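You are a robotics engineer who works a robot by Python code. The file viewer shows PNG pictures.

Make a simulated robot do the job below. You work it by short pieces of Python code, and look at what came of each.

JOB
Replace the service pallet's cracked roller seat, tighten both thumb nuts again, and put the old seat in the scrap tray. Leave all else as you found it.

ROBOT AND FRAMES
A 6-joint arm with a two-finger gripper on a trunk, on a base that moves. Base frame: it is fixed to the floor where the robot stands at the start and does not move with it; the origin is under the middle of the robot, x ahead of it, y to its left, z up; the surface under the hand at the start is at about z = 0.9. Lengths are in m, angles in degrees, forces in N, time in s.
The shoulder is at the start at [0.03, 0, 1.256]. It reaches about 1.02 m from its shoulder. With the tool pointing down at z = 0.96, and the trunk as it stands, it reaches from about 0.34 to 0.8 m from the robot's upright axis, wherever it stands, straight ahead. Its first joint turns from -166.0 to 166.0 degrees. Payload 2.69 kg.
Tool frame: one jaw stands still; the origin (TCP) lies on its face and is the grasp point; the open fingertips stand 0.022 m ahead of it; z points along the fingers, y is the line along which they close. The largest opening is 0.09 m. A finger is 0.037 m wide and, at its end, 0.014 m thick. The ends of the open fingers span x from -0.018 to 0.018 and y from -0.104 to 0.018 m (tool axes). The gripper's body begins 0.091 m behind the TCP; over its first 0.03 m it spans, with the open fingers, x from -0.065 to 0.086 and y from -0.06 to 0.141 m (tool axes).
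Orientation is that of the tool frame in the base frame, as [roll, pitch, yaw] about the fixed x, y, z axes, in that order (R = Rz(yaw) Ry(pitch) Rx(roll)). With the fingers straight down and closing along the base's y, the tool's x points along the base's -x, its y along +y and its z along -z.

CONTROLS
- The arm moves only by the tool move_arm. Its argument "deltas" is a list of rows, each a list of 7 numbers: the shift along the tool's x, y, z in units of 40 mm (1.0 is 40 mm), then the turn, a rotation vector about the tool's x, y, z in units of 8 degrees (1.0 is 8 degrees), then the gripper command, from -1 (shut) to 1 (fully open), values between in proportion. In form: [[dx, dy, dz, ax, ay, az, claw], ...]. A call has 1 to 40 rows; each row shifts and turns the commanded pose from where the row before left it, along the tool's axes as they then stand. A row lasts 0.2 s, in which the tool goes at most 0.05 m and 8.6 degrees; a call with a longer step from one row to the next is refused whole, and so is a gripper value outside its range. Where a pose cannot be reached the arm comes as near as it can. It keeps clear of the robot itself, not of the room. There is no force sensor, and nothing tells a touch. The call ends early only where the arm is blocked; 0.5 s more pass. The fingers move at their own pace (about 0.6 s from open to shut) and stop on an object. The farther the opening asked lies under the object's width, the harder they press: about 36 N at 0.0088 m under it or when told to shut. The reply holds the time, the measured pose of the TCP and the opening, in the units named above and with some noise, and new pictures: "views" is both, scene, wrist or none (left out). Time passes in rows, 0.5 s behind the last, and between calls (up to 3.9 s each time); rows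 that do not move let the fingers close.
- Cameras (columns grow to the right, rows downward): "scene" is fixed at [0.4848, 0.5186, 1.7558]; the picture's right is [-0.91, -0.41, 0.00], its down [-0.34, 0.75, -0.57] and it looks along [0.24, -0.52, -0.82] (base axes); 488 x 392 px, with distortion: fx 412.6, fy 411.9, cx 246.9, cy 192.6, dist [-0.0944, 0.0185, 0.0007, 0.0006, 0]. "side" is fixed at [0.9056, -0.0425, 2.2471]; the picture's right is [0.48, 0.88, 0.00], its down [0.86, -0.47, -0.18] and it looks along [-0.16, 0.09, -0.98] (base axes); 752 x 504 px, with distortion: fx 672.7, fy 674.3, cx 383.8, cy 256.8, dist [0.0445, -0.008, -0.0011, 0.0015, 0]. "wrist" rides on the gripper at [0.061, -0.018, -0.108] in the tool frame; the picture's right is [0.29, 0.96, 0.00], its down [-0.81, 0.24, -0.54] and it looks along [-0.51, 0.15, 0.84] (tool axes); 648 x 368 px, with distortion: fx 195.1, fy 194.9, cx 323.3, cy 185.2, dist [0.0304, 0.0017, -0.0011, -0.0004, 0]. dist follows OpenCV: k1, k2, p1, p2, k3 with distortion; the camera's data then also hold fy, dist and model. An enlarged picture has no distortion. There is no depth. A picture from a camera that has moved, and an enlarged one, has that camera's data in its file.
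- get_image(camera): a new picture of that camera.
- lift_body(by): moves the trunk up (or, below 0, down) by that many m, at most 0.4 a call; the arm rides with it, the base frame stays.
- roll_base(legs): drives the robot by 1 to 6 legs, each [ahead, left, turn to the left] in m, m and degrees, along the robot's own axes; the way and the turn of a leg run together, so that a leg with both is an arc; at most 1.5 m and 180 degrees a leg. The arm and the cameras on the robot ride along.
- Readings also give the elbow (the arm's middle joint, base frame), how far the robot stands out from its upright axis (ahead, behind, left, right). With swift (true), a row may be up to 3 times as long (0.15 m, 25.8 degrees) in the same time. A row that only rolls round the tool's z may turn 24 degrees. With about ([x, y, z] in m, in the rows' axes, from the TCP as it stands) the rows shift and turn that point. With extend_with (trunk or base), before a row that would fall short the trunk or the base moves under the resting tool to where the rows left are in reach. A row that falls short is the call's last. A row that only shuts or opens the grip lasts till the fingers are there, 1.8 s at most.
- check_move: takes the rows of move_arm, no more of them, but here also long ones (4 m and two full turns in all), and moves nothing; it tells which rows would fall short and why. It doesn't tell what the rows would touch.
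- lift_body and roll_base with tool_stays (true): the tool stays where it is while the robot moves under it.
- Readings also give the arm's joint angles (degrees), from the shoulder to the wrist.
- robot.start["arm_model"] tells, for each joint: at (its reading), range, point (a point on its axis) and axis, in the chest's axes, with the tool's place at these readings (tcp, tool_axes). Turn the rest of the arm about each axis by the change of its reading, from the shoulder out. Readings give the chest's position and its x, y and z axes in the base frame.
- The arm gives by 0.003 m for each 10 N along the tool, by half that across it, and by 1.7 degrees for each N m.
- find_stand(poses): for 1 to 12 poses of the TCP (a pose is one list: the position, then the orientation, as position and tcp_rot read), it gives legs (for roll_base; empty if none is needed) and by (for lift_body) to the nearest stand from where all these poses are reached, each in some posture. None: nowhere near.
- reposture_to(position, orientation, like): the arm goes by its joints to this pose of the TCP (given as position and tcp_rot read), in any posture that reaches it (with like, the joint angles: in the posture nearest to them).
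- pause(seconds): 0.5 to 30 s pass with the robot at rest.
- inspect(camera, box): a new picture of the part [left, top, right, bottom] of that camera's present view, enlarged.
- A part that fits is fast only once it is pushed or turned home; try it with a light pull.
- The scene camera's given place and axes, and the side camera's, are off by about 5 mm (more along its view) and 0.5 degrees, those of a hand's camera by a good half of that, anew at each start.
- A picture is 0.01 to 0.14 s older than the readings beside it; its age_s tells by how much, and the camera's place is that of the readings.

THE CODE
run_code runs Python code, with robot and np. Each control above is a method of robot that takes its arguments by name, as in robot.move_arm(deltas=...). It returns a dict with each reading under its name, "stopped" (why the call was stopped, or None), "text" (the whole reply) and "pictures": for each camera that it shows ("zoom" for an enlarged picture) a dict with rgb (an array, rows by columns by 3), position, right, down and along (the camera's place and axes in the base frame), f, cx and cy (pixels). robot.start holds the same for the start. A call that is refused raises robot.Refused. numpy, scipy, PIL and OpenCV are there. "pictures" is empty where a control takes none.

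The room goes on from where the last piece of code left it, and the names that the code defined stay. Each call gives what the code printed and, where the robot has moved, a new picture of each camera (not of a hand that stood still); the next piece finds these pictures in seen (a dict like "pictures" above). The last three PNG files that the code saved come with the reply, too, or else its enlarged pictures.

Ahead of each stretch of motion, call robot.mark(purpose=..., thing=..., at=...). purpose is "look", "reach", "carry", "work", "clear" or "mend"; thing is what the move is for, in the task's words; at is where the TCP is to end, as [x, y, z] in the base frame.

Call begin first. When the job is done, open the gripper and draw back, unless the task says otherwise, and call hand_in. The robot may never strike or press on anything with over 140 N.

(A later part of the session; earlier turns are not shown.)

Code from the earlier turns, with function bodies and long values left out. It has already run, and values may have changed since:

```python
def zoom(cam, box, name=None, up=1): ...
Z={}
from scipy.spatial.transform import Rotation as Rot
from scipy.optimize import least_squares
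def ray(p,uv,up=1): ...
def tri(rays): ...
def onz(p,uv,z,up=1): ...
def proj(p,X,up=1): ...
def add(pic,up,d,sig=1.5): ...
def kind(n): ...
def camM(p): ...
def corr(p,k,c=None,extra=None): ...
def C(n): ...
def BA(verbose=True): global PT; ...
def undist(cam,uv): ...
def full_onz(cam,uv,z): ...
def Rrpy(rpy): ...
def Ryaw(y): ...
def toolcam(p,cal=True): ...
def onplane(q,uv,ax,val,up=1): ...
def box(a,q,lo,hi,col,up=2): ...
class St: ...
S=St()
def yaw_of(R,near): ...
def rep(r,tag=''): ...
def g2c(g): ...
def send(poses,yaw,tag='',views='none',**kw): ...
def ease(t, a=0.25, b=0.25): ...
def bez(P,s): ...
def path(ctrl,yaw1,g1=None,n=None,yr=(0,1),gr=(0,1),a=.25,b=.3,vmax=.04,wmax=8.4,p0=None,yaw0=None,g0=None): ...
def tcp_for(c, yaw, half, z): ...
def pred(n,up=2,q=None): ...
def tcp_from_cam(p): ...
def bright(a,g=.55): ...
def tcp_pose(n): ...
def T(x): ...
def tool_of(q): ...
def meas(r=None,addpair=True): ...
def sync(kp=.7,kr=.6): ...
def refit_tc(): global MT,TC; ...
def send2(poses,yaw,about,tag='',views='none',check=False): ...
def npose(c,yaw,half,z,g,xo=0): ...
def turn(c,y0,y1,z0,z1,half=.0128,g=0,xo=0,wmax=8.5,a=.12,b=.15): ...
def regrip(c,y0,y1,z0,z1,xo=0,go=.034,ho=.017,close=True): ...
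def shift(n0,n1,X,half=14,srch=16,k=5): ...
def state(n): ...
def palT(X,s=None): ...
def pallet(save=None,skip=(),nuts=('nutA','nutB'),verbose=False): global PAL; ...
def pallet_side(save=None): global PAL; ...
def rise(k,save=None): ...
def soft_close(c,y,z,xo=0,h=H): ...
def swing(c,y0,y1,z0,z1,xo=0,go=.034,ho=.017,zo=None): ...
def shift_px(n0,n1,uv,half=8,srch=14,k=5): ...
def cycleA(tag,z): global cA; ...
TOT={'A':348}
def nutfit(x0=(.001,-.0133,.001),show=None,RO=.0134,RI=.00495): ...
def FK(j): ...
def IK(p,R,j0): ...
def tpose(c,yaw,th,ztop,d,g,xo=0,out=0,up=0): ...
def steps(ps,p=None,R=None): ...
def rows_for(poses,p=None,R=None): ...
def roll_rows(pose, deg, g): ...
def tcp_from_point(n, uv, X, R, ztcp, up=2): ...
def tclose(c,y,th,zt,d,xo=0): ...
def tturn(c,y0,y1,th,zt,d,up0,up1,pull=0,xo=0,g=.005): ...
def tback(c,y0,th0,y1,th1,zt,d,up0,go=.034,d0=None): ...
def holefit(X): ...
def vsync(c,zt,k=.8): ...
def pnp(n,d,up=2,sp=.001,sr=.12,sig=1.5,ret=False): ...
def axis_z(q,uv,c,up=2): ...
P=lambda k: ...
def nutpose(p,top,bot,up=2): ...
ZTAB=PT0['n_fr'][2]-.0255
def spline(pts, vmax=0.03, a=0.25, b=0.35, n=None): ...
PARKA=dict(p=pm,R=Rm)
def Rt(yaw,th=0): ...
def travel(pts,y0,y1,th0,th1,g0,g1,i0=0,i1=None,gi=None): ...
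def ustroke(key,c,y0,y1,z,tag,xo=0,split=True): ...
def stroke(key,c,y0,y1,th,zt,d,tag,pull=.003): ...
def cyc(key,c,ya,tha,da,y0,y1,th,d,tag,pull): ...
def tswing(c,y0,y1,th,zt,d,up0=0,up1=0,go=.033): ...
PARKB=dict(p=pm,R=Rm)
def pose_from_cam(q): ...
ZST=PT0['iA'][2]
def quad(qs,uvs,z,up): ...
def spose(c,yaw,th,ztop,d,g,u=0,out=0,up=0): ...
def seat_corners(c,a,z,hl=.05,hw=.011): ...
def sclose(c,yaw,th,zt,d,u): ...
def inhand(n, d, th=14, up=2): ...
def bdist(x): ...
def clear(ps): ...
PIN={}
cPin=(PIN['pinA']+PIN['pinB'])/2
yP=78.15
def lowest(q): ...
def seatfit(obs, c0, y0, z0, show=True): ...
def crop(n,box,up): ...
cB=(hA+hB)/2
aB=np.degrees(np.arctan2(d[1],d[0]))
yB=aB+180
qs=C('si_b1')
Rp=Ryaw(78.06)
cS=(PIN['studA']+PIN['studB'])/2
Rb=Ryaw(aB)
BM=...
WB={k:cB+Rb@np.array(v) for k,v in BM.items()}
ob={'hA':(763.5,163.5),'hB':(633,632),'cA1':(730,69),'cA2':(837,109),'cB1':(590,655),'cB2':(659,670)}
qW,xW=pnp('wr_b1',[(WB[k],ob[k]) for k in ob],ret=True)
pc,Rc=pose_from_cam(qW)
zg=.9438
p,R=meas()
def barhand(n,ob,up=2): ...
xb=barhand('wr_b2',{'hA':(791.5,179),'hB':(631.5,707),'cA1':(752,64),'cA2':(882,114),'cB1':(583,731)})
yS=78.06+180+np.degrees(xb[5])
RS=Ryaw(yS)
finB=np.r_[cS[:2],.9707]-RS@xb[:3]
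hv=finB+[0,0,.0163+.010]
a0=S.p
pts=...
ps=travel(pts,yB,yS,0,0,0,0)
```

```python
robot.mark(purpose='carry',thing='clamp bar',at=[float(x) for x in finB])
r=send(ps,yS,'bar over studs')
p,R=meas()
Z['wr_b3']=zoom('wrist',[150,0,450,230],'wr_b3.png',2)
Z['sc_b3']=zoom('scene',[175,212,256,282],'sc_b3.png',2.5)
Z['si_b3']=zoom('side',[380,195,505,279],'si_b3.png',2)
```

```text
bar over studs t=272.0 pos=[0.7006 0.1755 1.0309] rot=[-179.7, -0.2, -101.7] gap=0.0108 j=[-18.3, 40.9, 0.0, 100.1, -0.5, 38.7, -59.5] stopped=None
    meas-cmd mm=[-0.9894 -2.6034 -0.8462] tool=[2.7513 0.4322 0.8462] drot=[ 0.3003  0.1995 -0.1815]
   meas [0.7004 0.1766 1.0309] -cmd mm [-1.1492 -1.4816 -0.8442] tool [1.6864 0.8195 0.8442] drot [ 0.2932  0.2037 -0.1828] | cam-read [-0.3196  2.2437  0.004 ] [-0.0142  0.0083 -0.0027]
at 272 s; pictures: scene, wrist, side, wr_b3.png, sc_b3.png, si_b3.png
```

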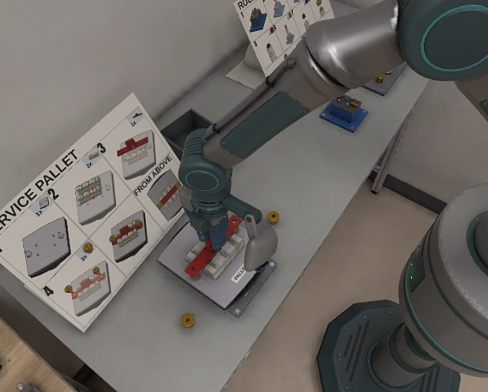

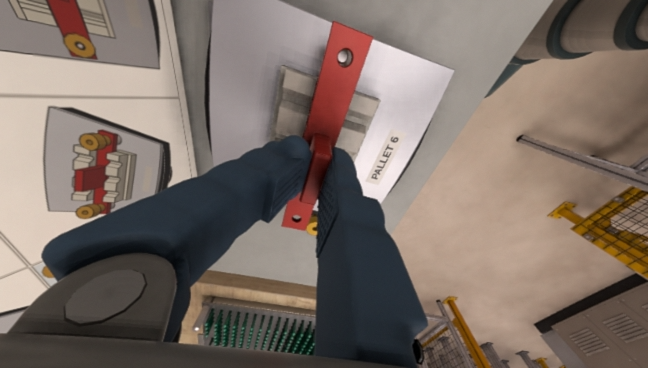

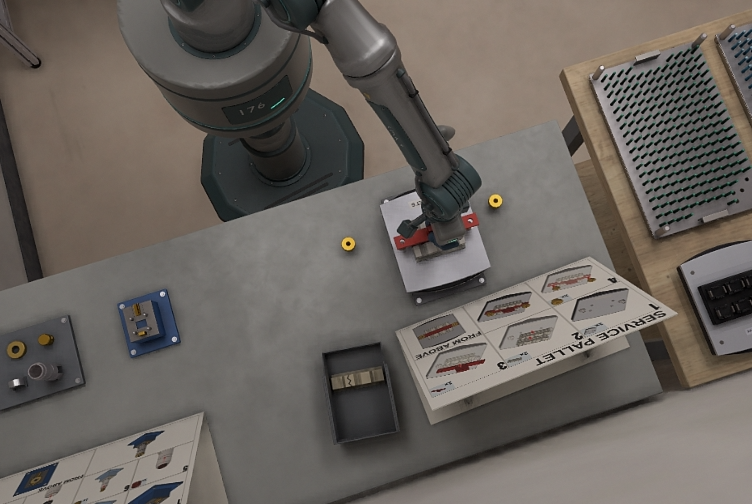

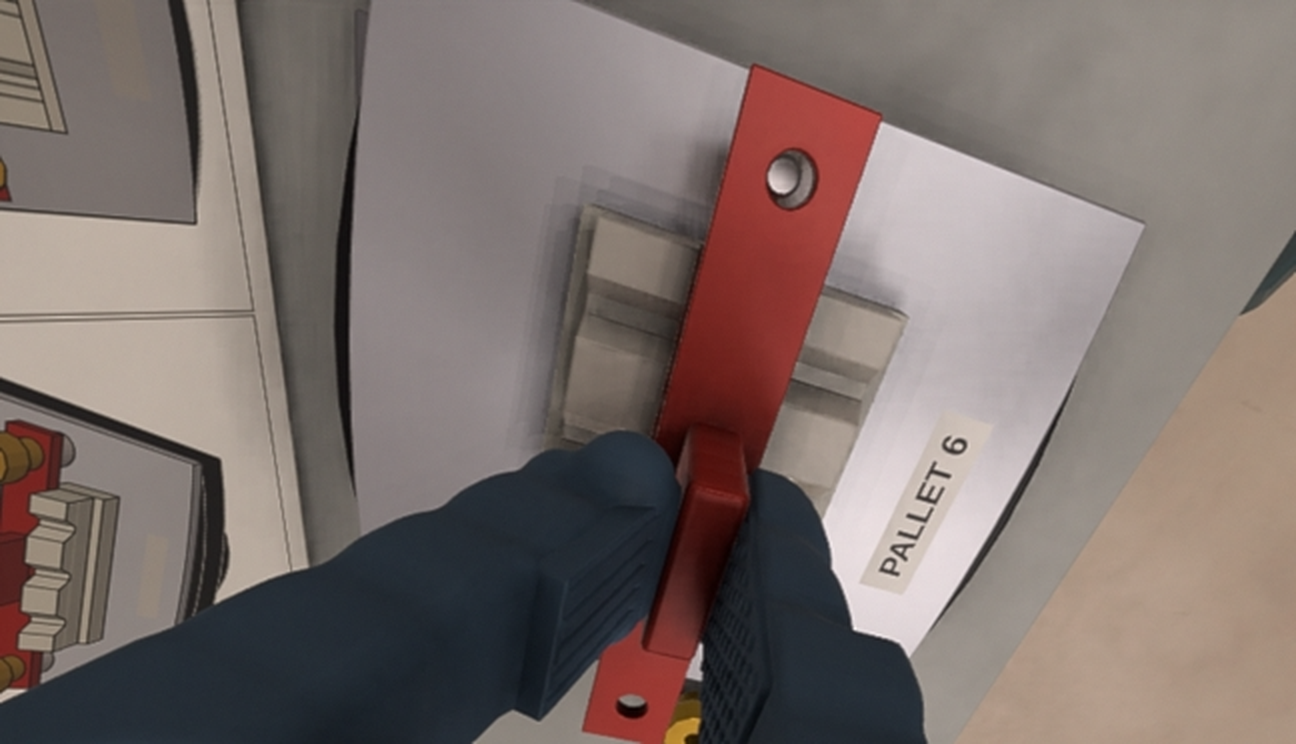

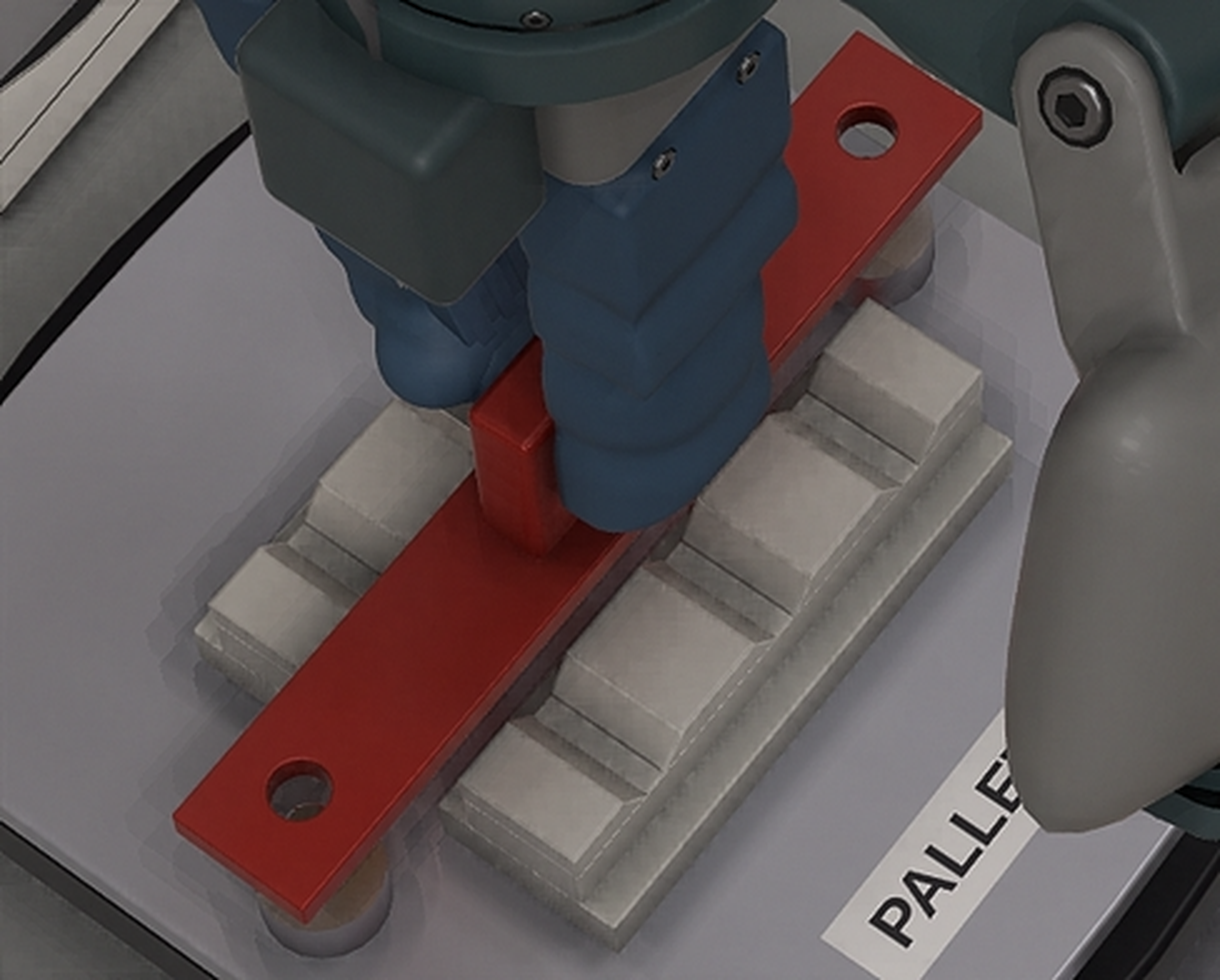

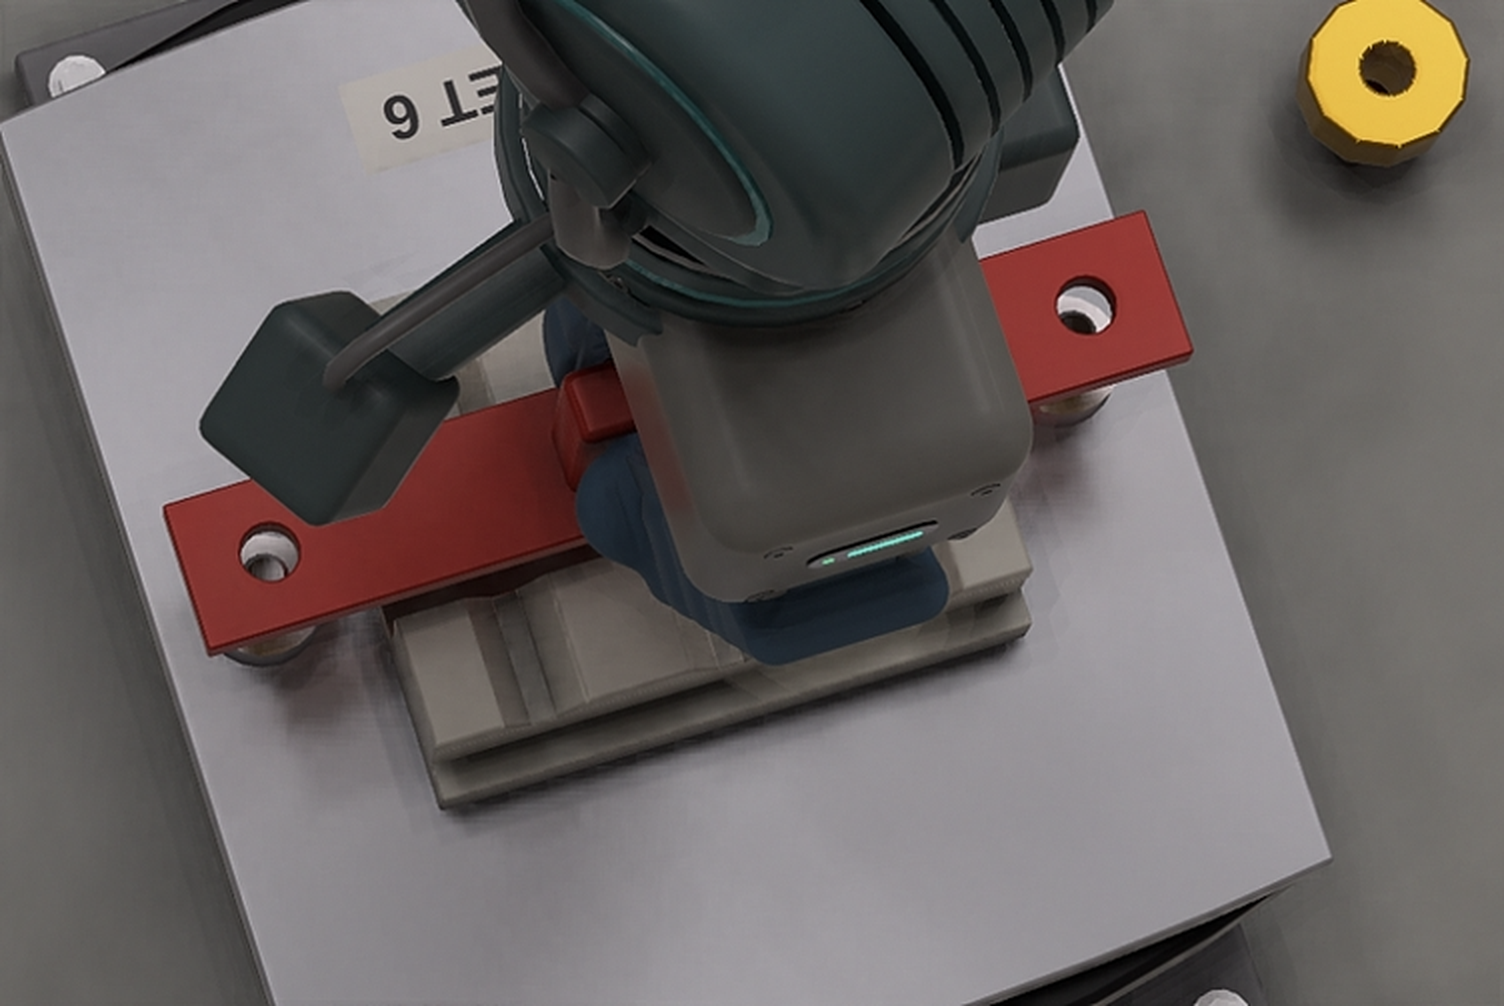

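```python
def holes(ns,nc,sa,sb,ca,cb):
    out=[]
    for nm,a,b,st in (('A',sa,ca,PIN['studA']),('B',sb,cb,PIN['studB'])):
        X,e=tri([ray(C(ns),a,2),ray(C(nc),b,2.5)]); out.append(X); print(nm,X,e,'rel stud mm (along, across, down)',np.round(Rp.T@(X-st)*1000,2))
    return out
hh=holes('si_b3','sc_b3',(269,552.5),(1086,305),(867,131),(300,791))
for a,b in (((164,507),(981,111)),((208,651),(859,31)),((1144,211),(304,906)),((1192,351),(174,816))):
    X,e=tri([ray(C('si_b3'),a,2),ray(C('sc_b3'),b,2.5)]); print(np.round(Rp.T@(X-cS)*1000,2),e)
qW=corr(Z['wr_b3'],'wrist'); print(proj(qW,PIN['studA'],2))
```

```text
A [0.6936 0.1106 0.9955] [0.1, 0.1] rel stud mm (along, across, down) [  0.17  -0.4  -14.87]
B [0.7215 0.2443 0.9951] [0.1, 0.1] rel stud mm (along, across, down) [  0.38  -0.8  -13.69]
[-81.65 -12.41 -13.87] [0.2, 0.2]
[-81.99  11.84 -14.21] [0.1, 0.1]
[ 82.03 -12.78 -14.43] [0.1, 0.1]
[ 82.24  11.31 -14.28] [0.1, 0.1]
[[779.5461 181.9871]]
at 272 s; pictures: none, as the robot has not moved
```

```python
dl=Rp@np.array([-.0002,.00055,0]); a=S.p.copy()
Rn=Rot.from_euler('z',-.15,degrees=True).as_matrix()@S.R
ps=[(a+dl*.7+[0,0,-.0025],Rn,0),(a+dl+[0,0,-.0055],Rn,0),(a+dl+[0,0,-.007],Rn,0)]
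r=send(ps,yS-.15,'bar to tips')
p,R=meas()
Z['sc_b4']=zoom('scene',[175,212,256,282],'sc_b4.png',2.5)
Z['si_b4']=zoom('side',[380,195,505,279],'si_b4.png',2)
Z['wr_b4']=zoom('wrist',[310,25,380,85],'wr_b4.png',1.5)
```

```text
bar to tips t=273.0 pos=[0.7003 0.1764 1.0247] rot=[-179.7, -0.2, -101.7] gap=0.0108 j=[-18.4, 41.6, 0.0, 100.0, -0.6, 38.1, -59.4] stopped=None
    meas-cmd mm=[-1.7861 -1.3939 -0.0462] tool=[1.7356 1.4563 0.0462] drot=[ 0.3006  0.1991 -0.3315]
   meas [0.7018 0.1773 1.0241] -cmd mm [-0.2369 -0.4788 -0.6368] tool [0.5177 0.1319 0.6368] drot [ 0.314   0.2843 -0.3307] | cam-read [ 3.0983  1.8303 -1.1813] [0.0263 0.1704 0.0011]
at 273 s; pictures: scene, wrist, side, sc_b4.png, si_b4.png, wr_b4.png
```

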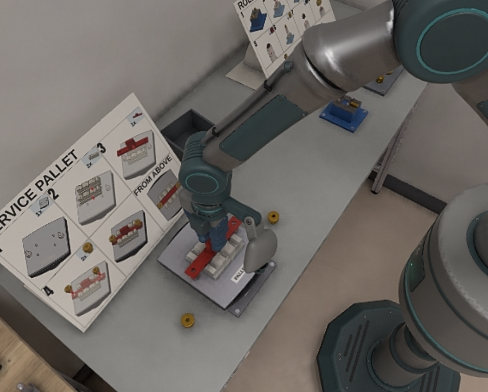

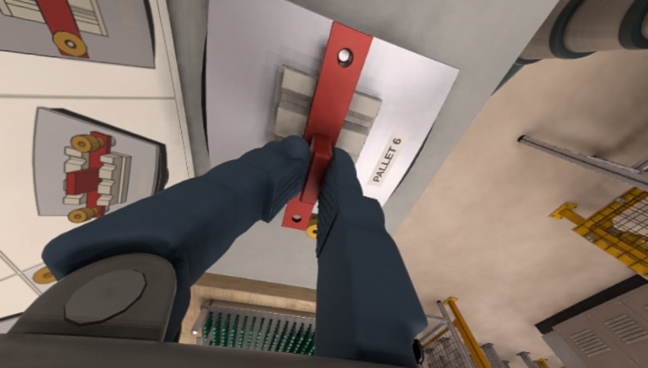

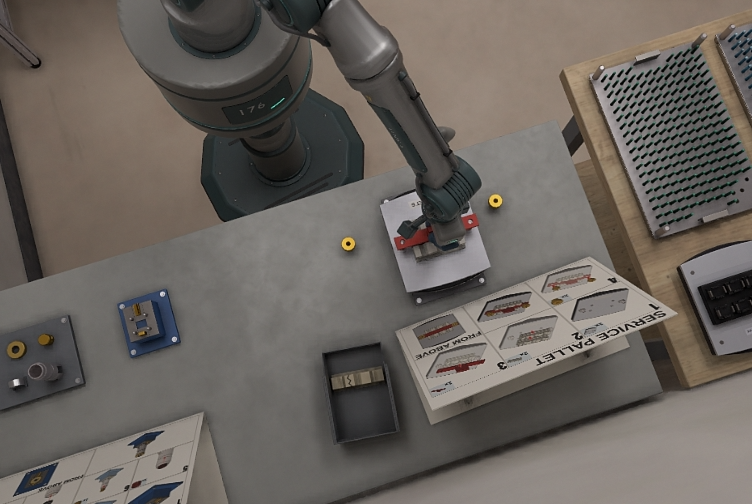

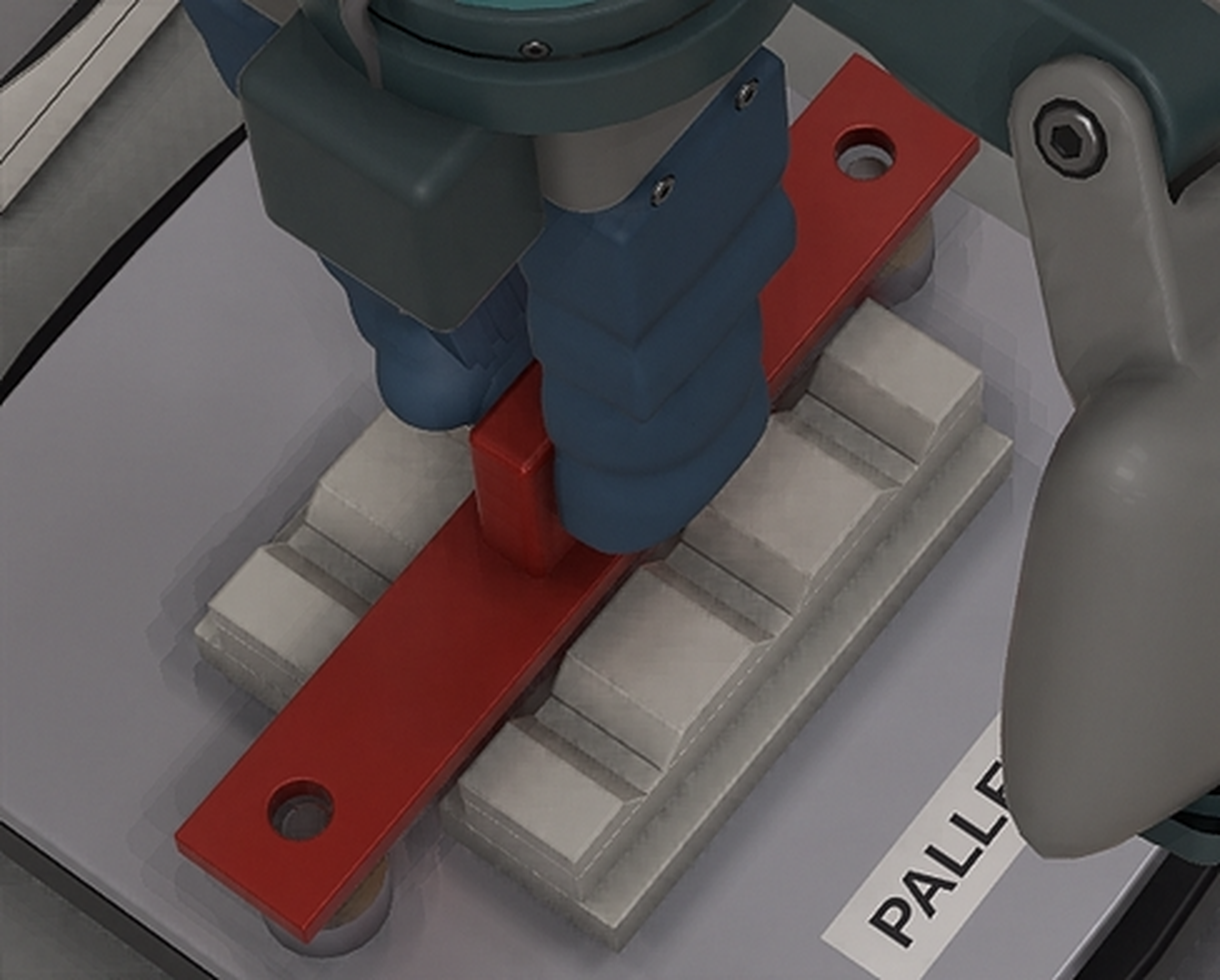

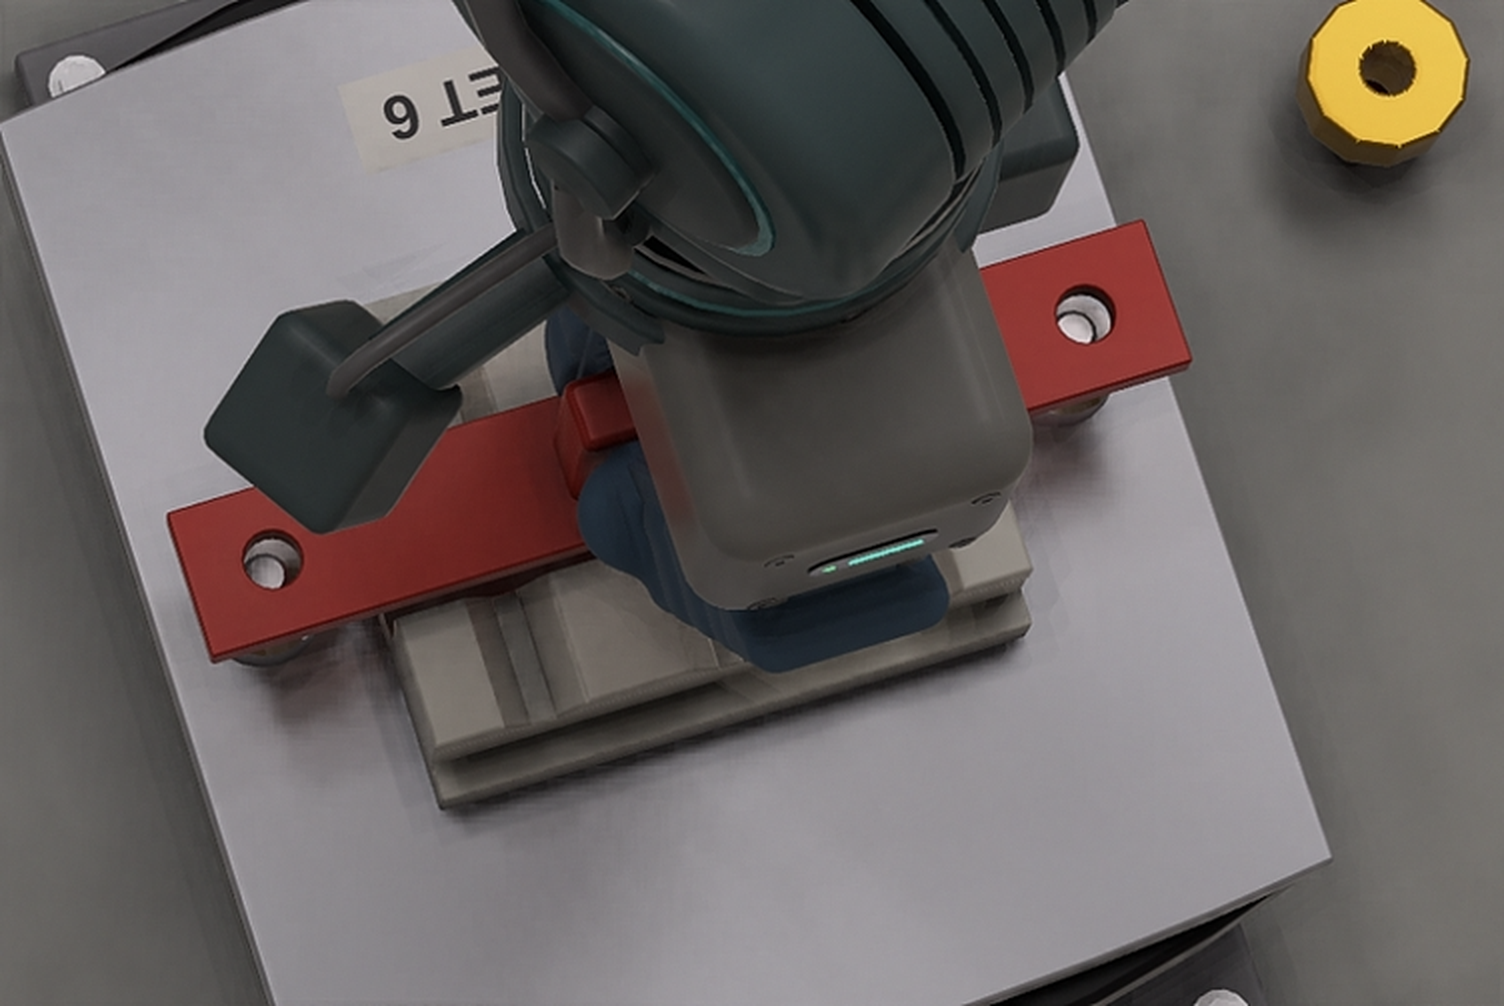

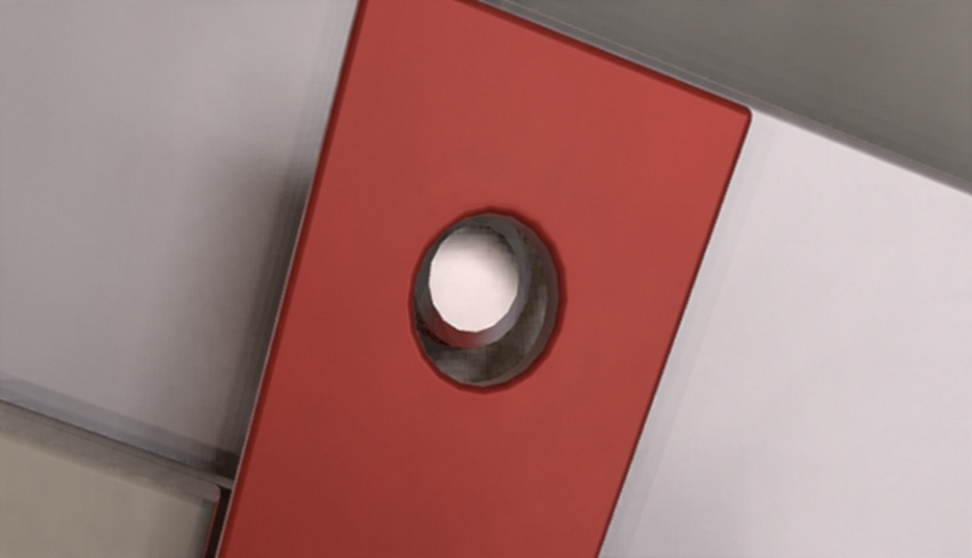

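```python
hh=holes('si_b4','sc_b4',(272,560),(1085,314),(865,153),(301,810))
for a,b in (((167,514),(979,137)),((211,658),(856,53)),((1142,220),(305,925)),((1191,360),(175,835))):
    X,e=tri([ray(C('si_b4'),a,2),ray(C('sc_b4'),b,2.5)]); print(np.round(Rp.T@(X-cS)*1000,2),e)
qt=toolcam(Z['wr_b4'])
def ontz(q,uv,z,up):
    o,d=ray(q,uv,up); return o+d*(z-o[2])/d[2]
h=ontz(qt,(487,300),xb[2],1.5); s=ontz(qt,(474,278),xb[2]+.0075,1.5); print(h,s,(s-h)*1000)
```

```text
A [0.6939 0.1112 0.9895] [0.1, 0.1] rel stud mm (along, across, down) [ 0.78 -0.25 -8.91]
B [0.7218 0.2448 0.9892] [0.1, 0.1] rel stud mm (along, across, down) [ 0.9  -0.58 -7.83]
[-80.96 -12.5   -7.08] [0.3, 0.3]
[-81.35  12.06  -8.33] [0.1, 0.1]
[ 82.53 -12.62  -8.5 ] [0.0, 0.0]
[82.83 11.6  -8.43] [0.1, 0.1]
[ 0.0677 -0.0063  0.0347] [ 0.0688 -0.0069  0.0422] [ 1.1492 -0.5826  7.5   ]
at 273 s; pictures: none, as the robot has not moved
```

```python
dl=Rp@np.array([-.00095,.0004,0]); a=S.p.copy()
ps=[(a+dl+[0,0,-dz],S.R,0) for dz in (.0008,.0025,.005,.009,.0135,.017,.019,.0198)]
r=send(ps,S.yaw,'bar down')
p,R=meas()
Z['wr_b5']=zoom('wrist',[150,0,450,230],'wr_b5.png',2)
Z['sc_b5']=zoom('scene',[175,212,256,282],'sc_b5.png',2.5)
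Z['si_b5']=zoom('side',[380,195,505,279],'si_b5.png',2)
```

```text
bar down t=274.7 pos=[0.7019 0.1749 1.0078] rot=[-179.5, -0.2, -101.9] gap=0.0108 j=[-18.2, 43.4, 0.0, 99.9, -0.6, 36.2, -59.6] stopped=None
    meas-cmd mm=[-0.3809 -1.8817  2.8538] tool=[ 1.9198 -0.0197 -2.8538] drot=[ 0.5002  0.1994 -0.1318]
   meas [0.7025 0.1758 1.0066] -cmd mm [ 0.2302 -0.9844  1.6588] tool [ 0.9148 -0.4303 -1.6588] drot [ 0.4478  0.2318 -0.2495] | cam-read [ 1.2222  1.7947 -2.39  ] [-0.1045  0.0635 -0.2358]
at 275 s; pictures: scene, wrist, side, wr_b5.png, sc_b5.png, si_b5.png
```

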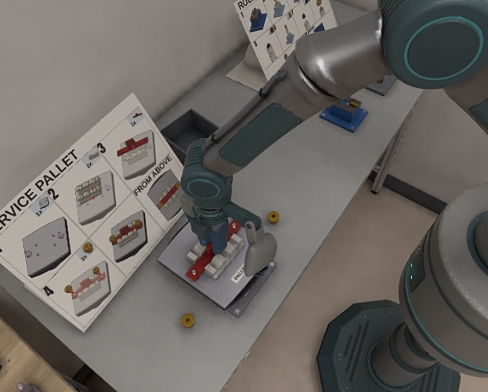

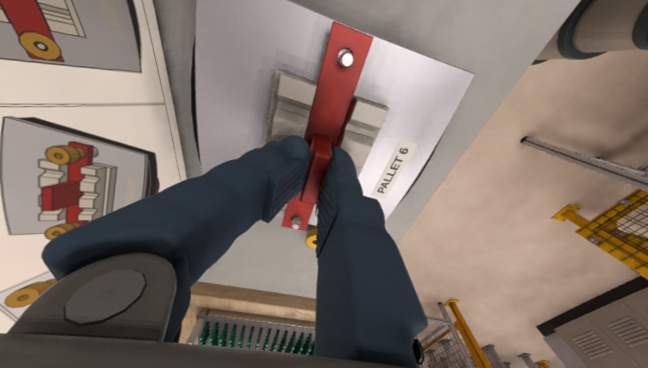

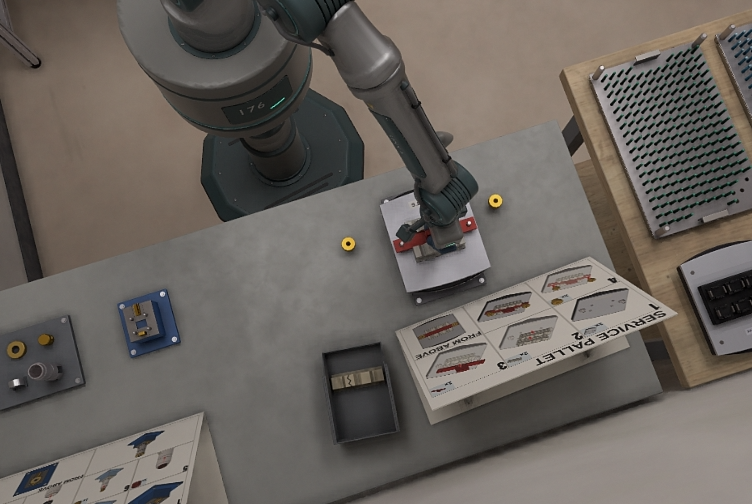

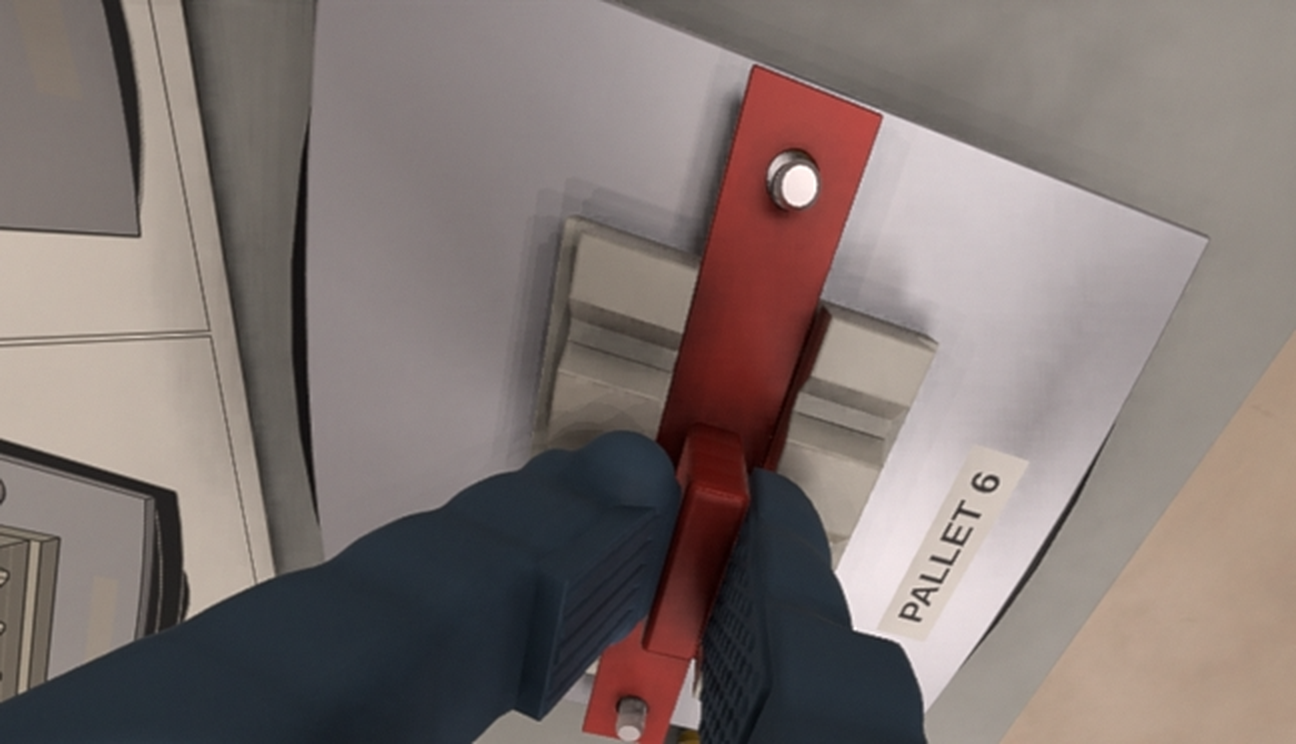

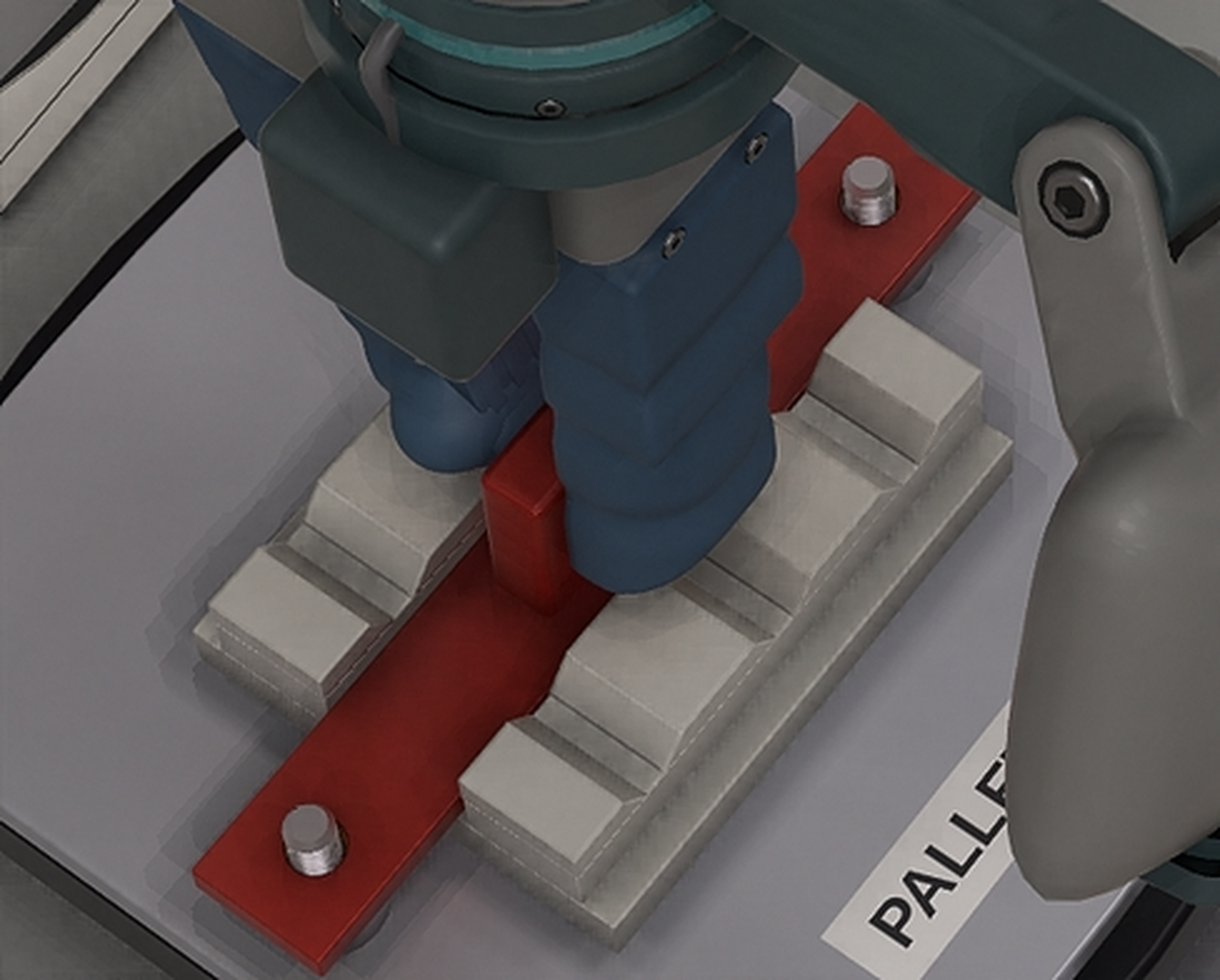

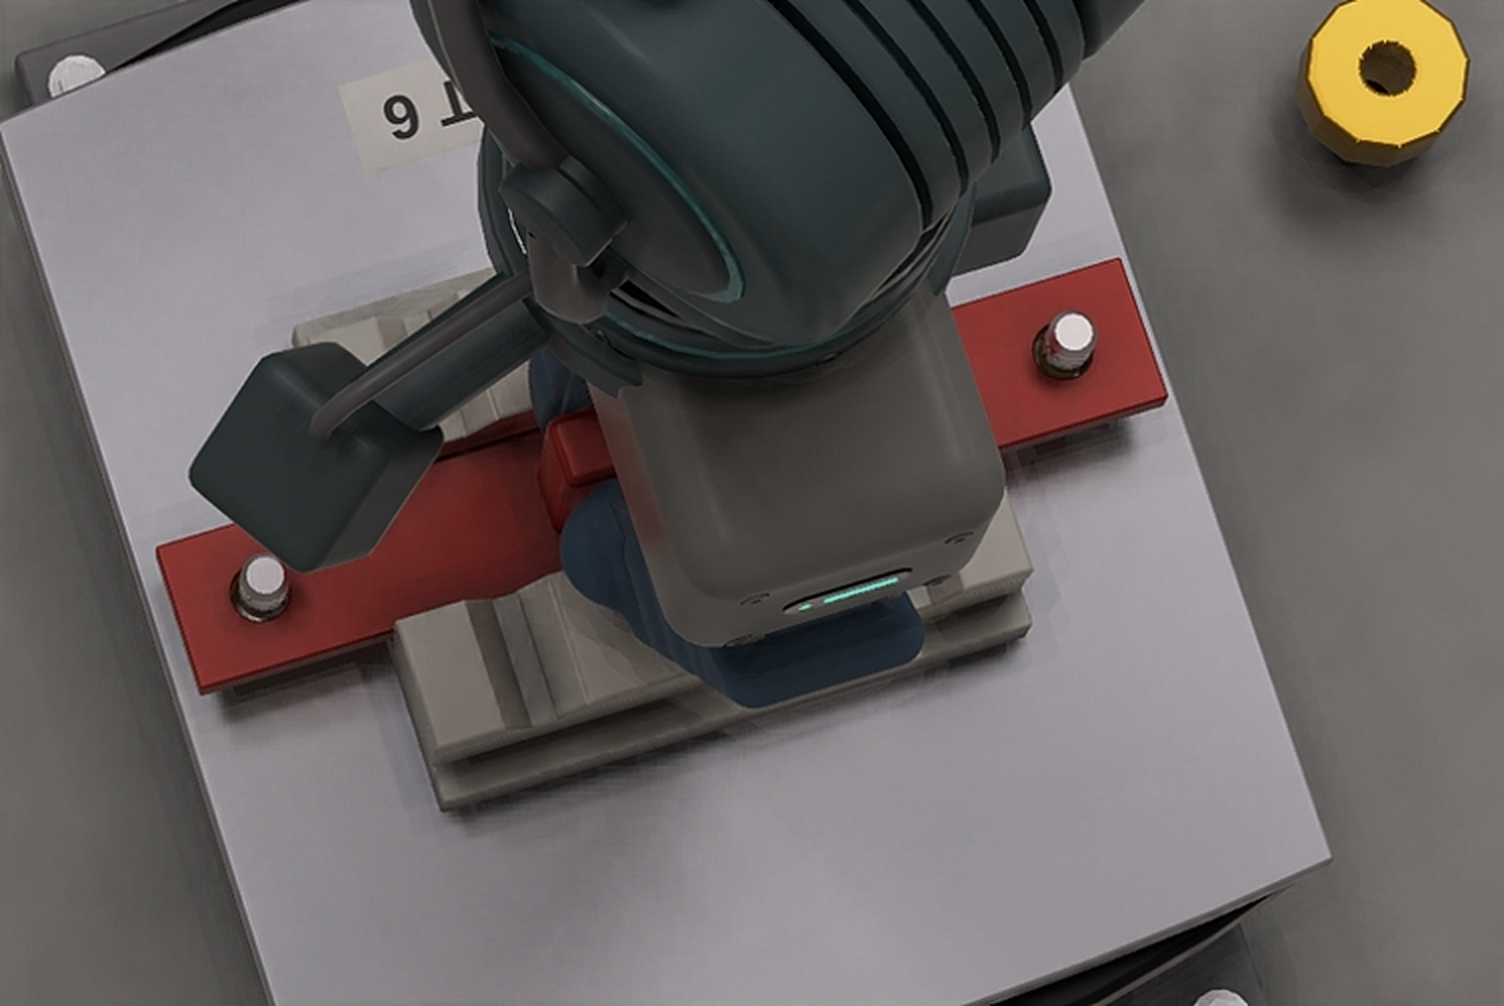

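```python
for a,b in (((201,688),(861,102)),((1119,258),(322,962)),((1167,397),(192,871))):
    X,e=tri([ray(C('si_b5'),a,2),ray(C('sc_b5'),b,2.5)]); print(X,np.round(Rp.T@(X-cS)*1000,2),e)
Z['si_nA']=zoom('side',[332,230,368,258],'si_nA.png',1)
Z['si_nB']=zoom('side',[477,187,513,215],'si_nB.png',1)
print(PARKA,PARKB,TOT)
```

```text
[0.7036 0.0932 0.9714] [-83.01  13.02   9.6 ] [0.1, 0.1]
[0.7135 0.2584 0.971 ] [ 80.66 -11.47   9.98] [0.1, 0.1]
[0.7376 0.2535 0.9714] [80.89 13.02  9.61] [0.1, 0.1]
{'p': array([0.6369, 0.0098, 0.9343]), 'R': array([[ 0.9745,  0.2226,  0.0295],
       [ 0.2245, -0.9675, -0.1164],
       [ 0.0027,  0.12  , -0.9928]])} {'p': array([0.7032, 0.3137, 0.9321]), 'R': array([[ 0.9213,  0.3858,  0.0486],
       [ 0.3889, -0.9131, -0.1228],
       [-0.003 ,  0.132 , -0.9912]])} {'A': 1440, 'B': 1511}
at 275 s; pictures: si_nA.png, si_nB.png
```

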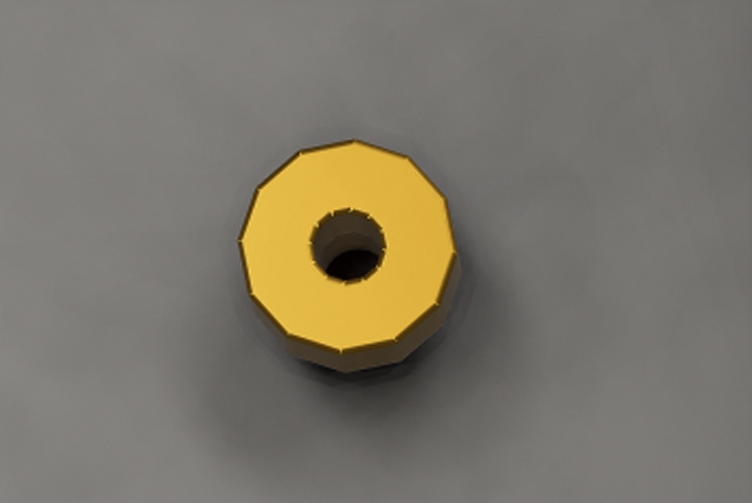

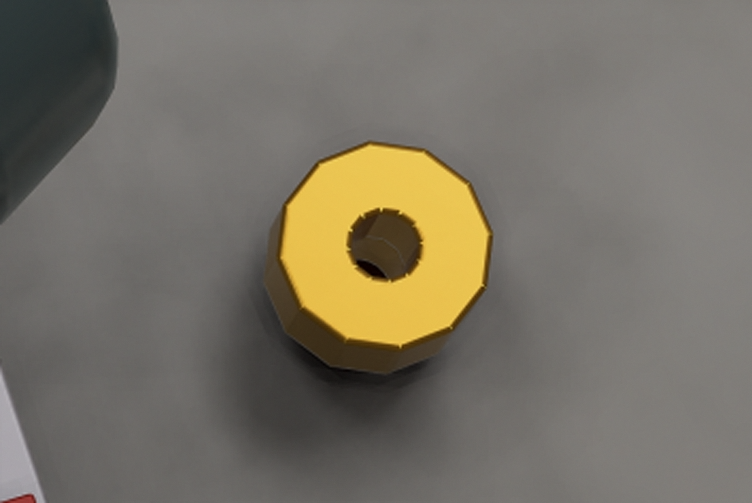

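```python
def nutside(n,uvs,z):
    V=np.array([onz(C(n),uv,z,1) for uv in uvs]); c=V.mean(0); a=np.degrees(np.arctan2(V[:,1]-c[1],V[:,0]-c[0]))
    ph=np.degrees(np.angle(np.exp(1j*np.radians(a*12)).mean()))/12
    print(n,c,'R',np.linalg.norm(V-c,axis=1).mean(),'flats at yaw mod 30:',(ph+15)%30); return c,(ph+15)%30
ZN=ZTAB+.0245
nA,fA=nutside('si_nA',[(355,140),(408,156),(446,198),(456,252),(438,304),(396,340),(341,352),(289,335),(251,294),(239,241),(257,189),(300,152)],ZN)
nB,fB=nutside('si_nB',[(371,141),(426,150),(470,183),(493,234),(486,286),(453,329),(401,347),(346,339),(302,306),(279,257),(286,203),(319,161)],ZN)
yA=360+fA; print(yA)
gA=tpose(nA,yA,7,ZN,.0033,.034); print(gA[0],PARKA['p'])
R0=Ryaw(S.yaw); a=S.p.copy(); up0=a+[0,0,.001]
rel=[(up0,S.R,.014),(up0,S.R,.022),(up0+R0[:,1]*.0025+[0,0,.001],S.R,.025)]
a0=rel[-1][0]
hovA=tpose(nA,yA,7,ZN,.0033,.035,0,.004,.028)
pts=spline([a0,a0+[0,0,.05],a0+[0,0,.075],a0+[-.005,-.03,.075],hovA[0]+[0,.0,.11],hovA[0]+[0,0,.06],hovA[0]+[0,0,.03],hovA[0]],n=19,a=.18,b=.35)
tr=travel(pts,S.yaw,yA,0,7,.025,.035,i0=4,i1=18)
for q in rel+tr: print(np.round(q[0],4),round(clear([q]),3))
print(steps(rel+tr)); print(robot.check_move(deltas=rows_for(rel+tr))['text'])
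```

```text
si_nA [0.6342 0.0219 0.9279] R 0.013739945060615934 flats at yaw mod 30: 13.059063131277995
si_nB [0.7008 0.3252 0.9279] R 0.013768725986210486 flats at yaw mod 30: 22.434097878633995
373.059063131278
[0.637  0.0096 0.9334] [0.6369 0.0098 0.9343]
[0.7023 0.1768 1.0059] 0.164
[0.7023 0.1768 1.0059] 0.164
[0.6998 0.1773 1.0069] 0.167
[0.6998 0.1773 1.01  ] 0.168
[0.6998 0.1772 1.019 ] 0.173
[0.6996 0.1765 1.0341] 0.18
[0.698  0.1706 1.0532] 0.191
[0.6929 0.1549 1.065 ] 0.202
[0.6864 0.1357 1.0684] 0.198
[0.6795 0.1162 1.0678] 0.195
[0.6725 0.0969 1.0648] 0.191
[0.6656 0.0781 1.0597] 0.189
[0.6588 0.0599 1.0526] 0.187
[0.6523 0.0427 1.0431] 0.185
[0.6464 0.0272 1.0308] 0.18
[0.6417 0.0152 1.0156] 0.174
[0.6392 0.0088 1.    ] 0.167
[0.6382 0.0063 0.9862] 0.163
[0.638  0.0057 0.9754] 0.163
[0.638  0.0057 0.9676] 0.164
[0.638  0.0057 0.9629] 0.164
[0.638  0.0057 0.9614] 0.166
[(1.0, 0.0), (0.0, 0.0), (2.7, 0.0), (3.0, 0.0), (9.1, 0.0), (15.1, 0.0), (20.0, 0.0), (20.3, 4.5), (20.6, 8.2), (20.7, 8.2), (20.7, 8.2), (20.7, 8.2), (20.7, 8.2), (20.7, 8.2), (20.7, 8.2), (20.0, 8.2), (17.1, 8.2), (14.0, 8.2), (10.9, 8.2), (7.8, 8.2), (4.7, 8.2), (1.6, 4.5)]
every row is in reach
at 275 s; pictures: scene, wrist, side
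```

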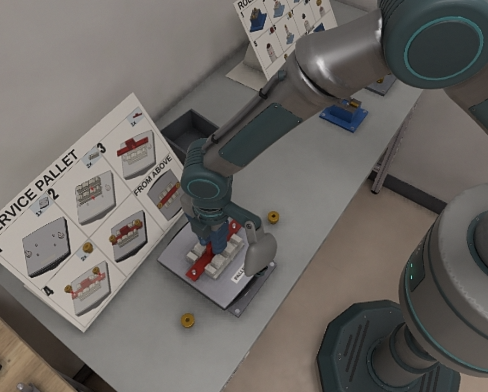

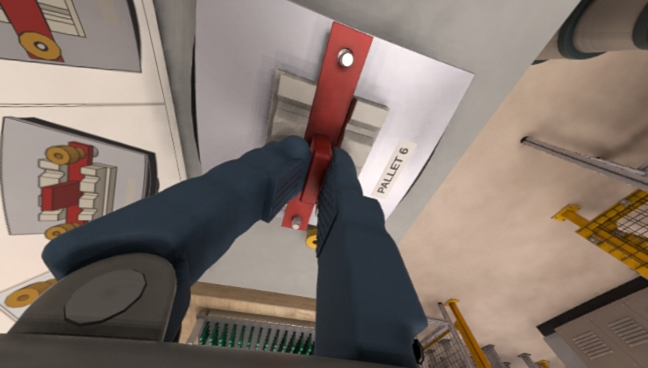

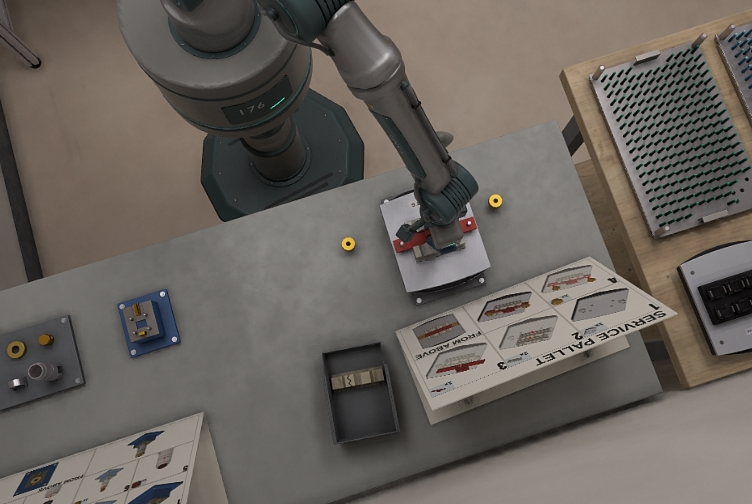

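```python
robot.mark(purpose='clear',thing='clamp bar',at=[float(x) for x in rel[-1][0]])
r=send(rel,S.yaw,'release bar')
if r['finger_gap']>.02:
    robot.mark(purpose='reach',thing='thumb nut',at=[float(x) for x in gA[0]])
    r=send(tr,yA,'to nut A')
    p,R=meas()
    X=np.r_[nA[:2],ZN]; Xt,sc=holefit(R.T@(X-p)); print(Xt,sc,'TCP by nut',X-R@Xt,'cmd',S.p)
    Z['wr_a1']=zoom('wrist',[200,70,410,220],'wr_a1.png',2)
    Z['sc_a1']=zoom('scene',[175,212,256,282],'sc_a1.png',2.5)
    Z['si_a1']=zoom('side',[380,195,505,279],'si_a1.png',2)
```

```text
release bar t=276.0 pos=[0.699  0.1764 1.0053] rot=[-179.7, -0.3, -101.9] gap=0.0251 j=[-18.3, 43.2, 0.0, 100.5, -0.7, 36.0, -59.4] stopped=None
    meas-cmd mm=[-0.8358 -0.9028 -1.6462] tool=[1.0572 0.6293 1.6462] drot=[ 0.3003  0.2997 -0.1317]
to nut A t=281.5 pos=[0.638  0.0042 0.9605] rot=[172.7, 0.0, 13.3] gap=0.0345 j=[-4.0, 41.2, 0.0, 118.1, -20.8, 20.5, -169.6] stopped=None
    meas-cmd mm=[ 0.0466 -1.4616 -0.879 ] tool=[-0.2848  1.3165  1.0472] drot=[-0.3     0.03   -0.2391]
   meas [0.6375 0.0042 0.9608] -cmd mm [-0.4294 -1.48   -0.5744] tool [-0.7527  1.2647  0.734 ] drot [-0.297   0.0187 -0.2786] | cam-read [-0.952  -0.0368  0.6092] [ 0.0061 -0.0224 -0.0792]
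[ 0.0021 -0.0233  0.0302] 0.9929173588752747 TCP by nut [0.6366 0.0026 0.9608] cmd [0.638  0.0057 0.9614]
at 282 s; pictures: scene, wrist, side, wr_a1.png, sc_a1.png, si_a1.png
```

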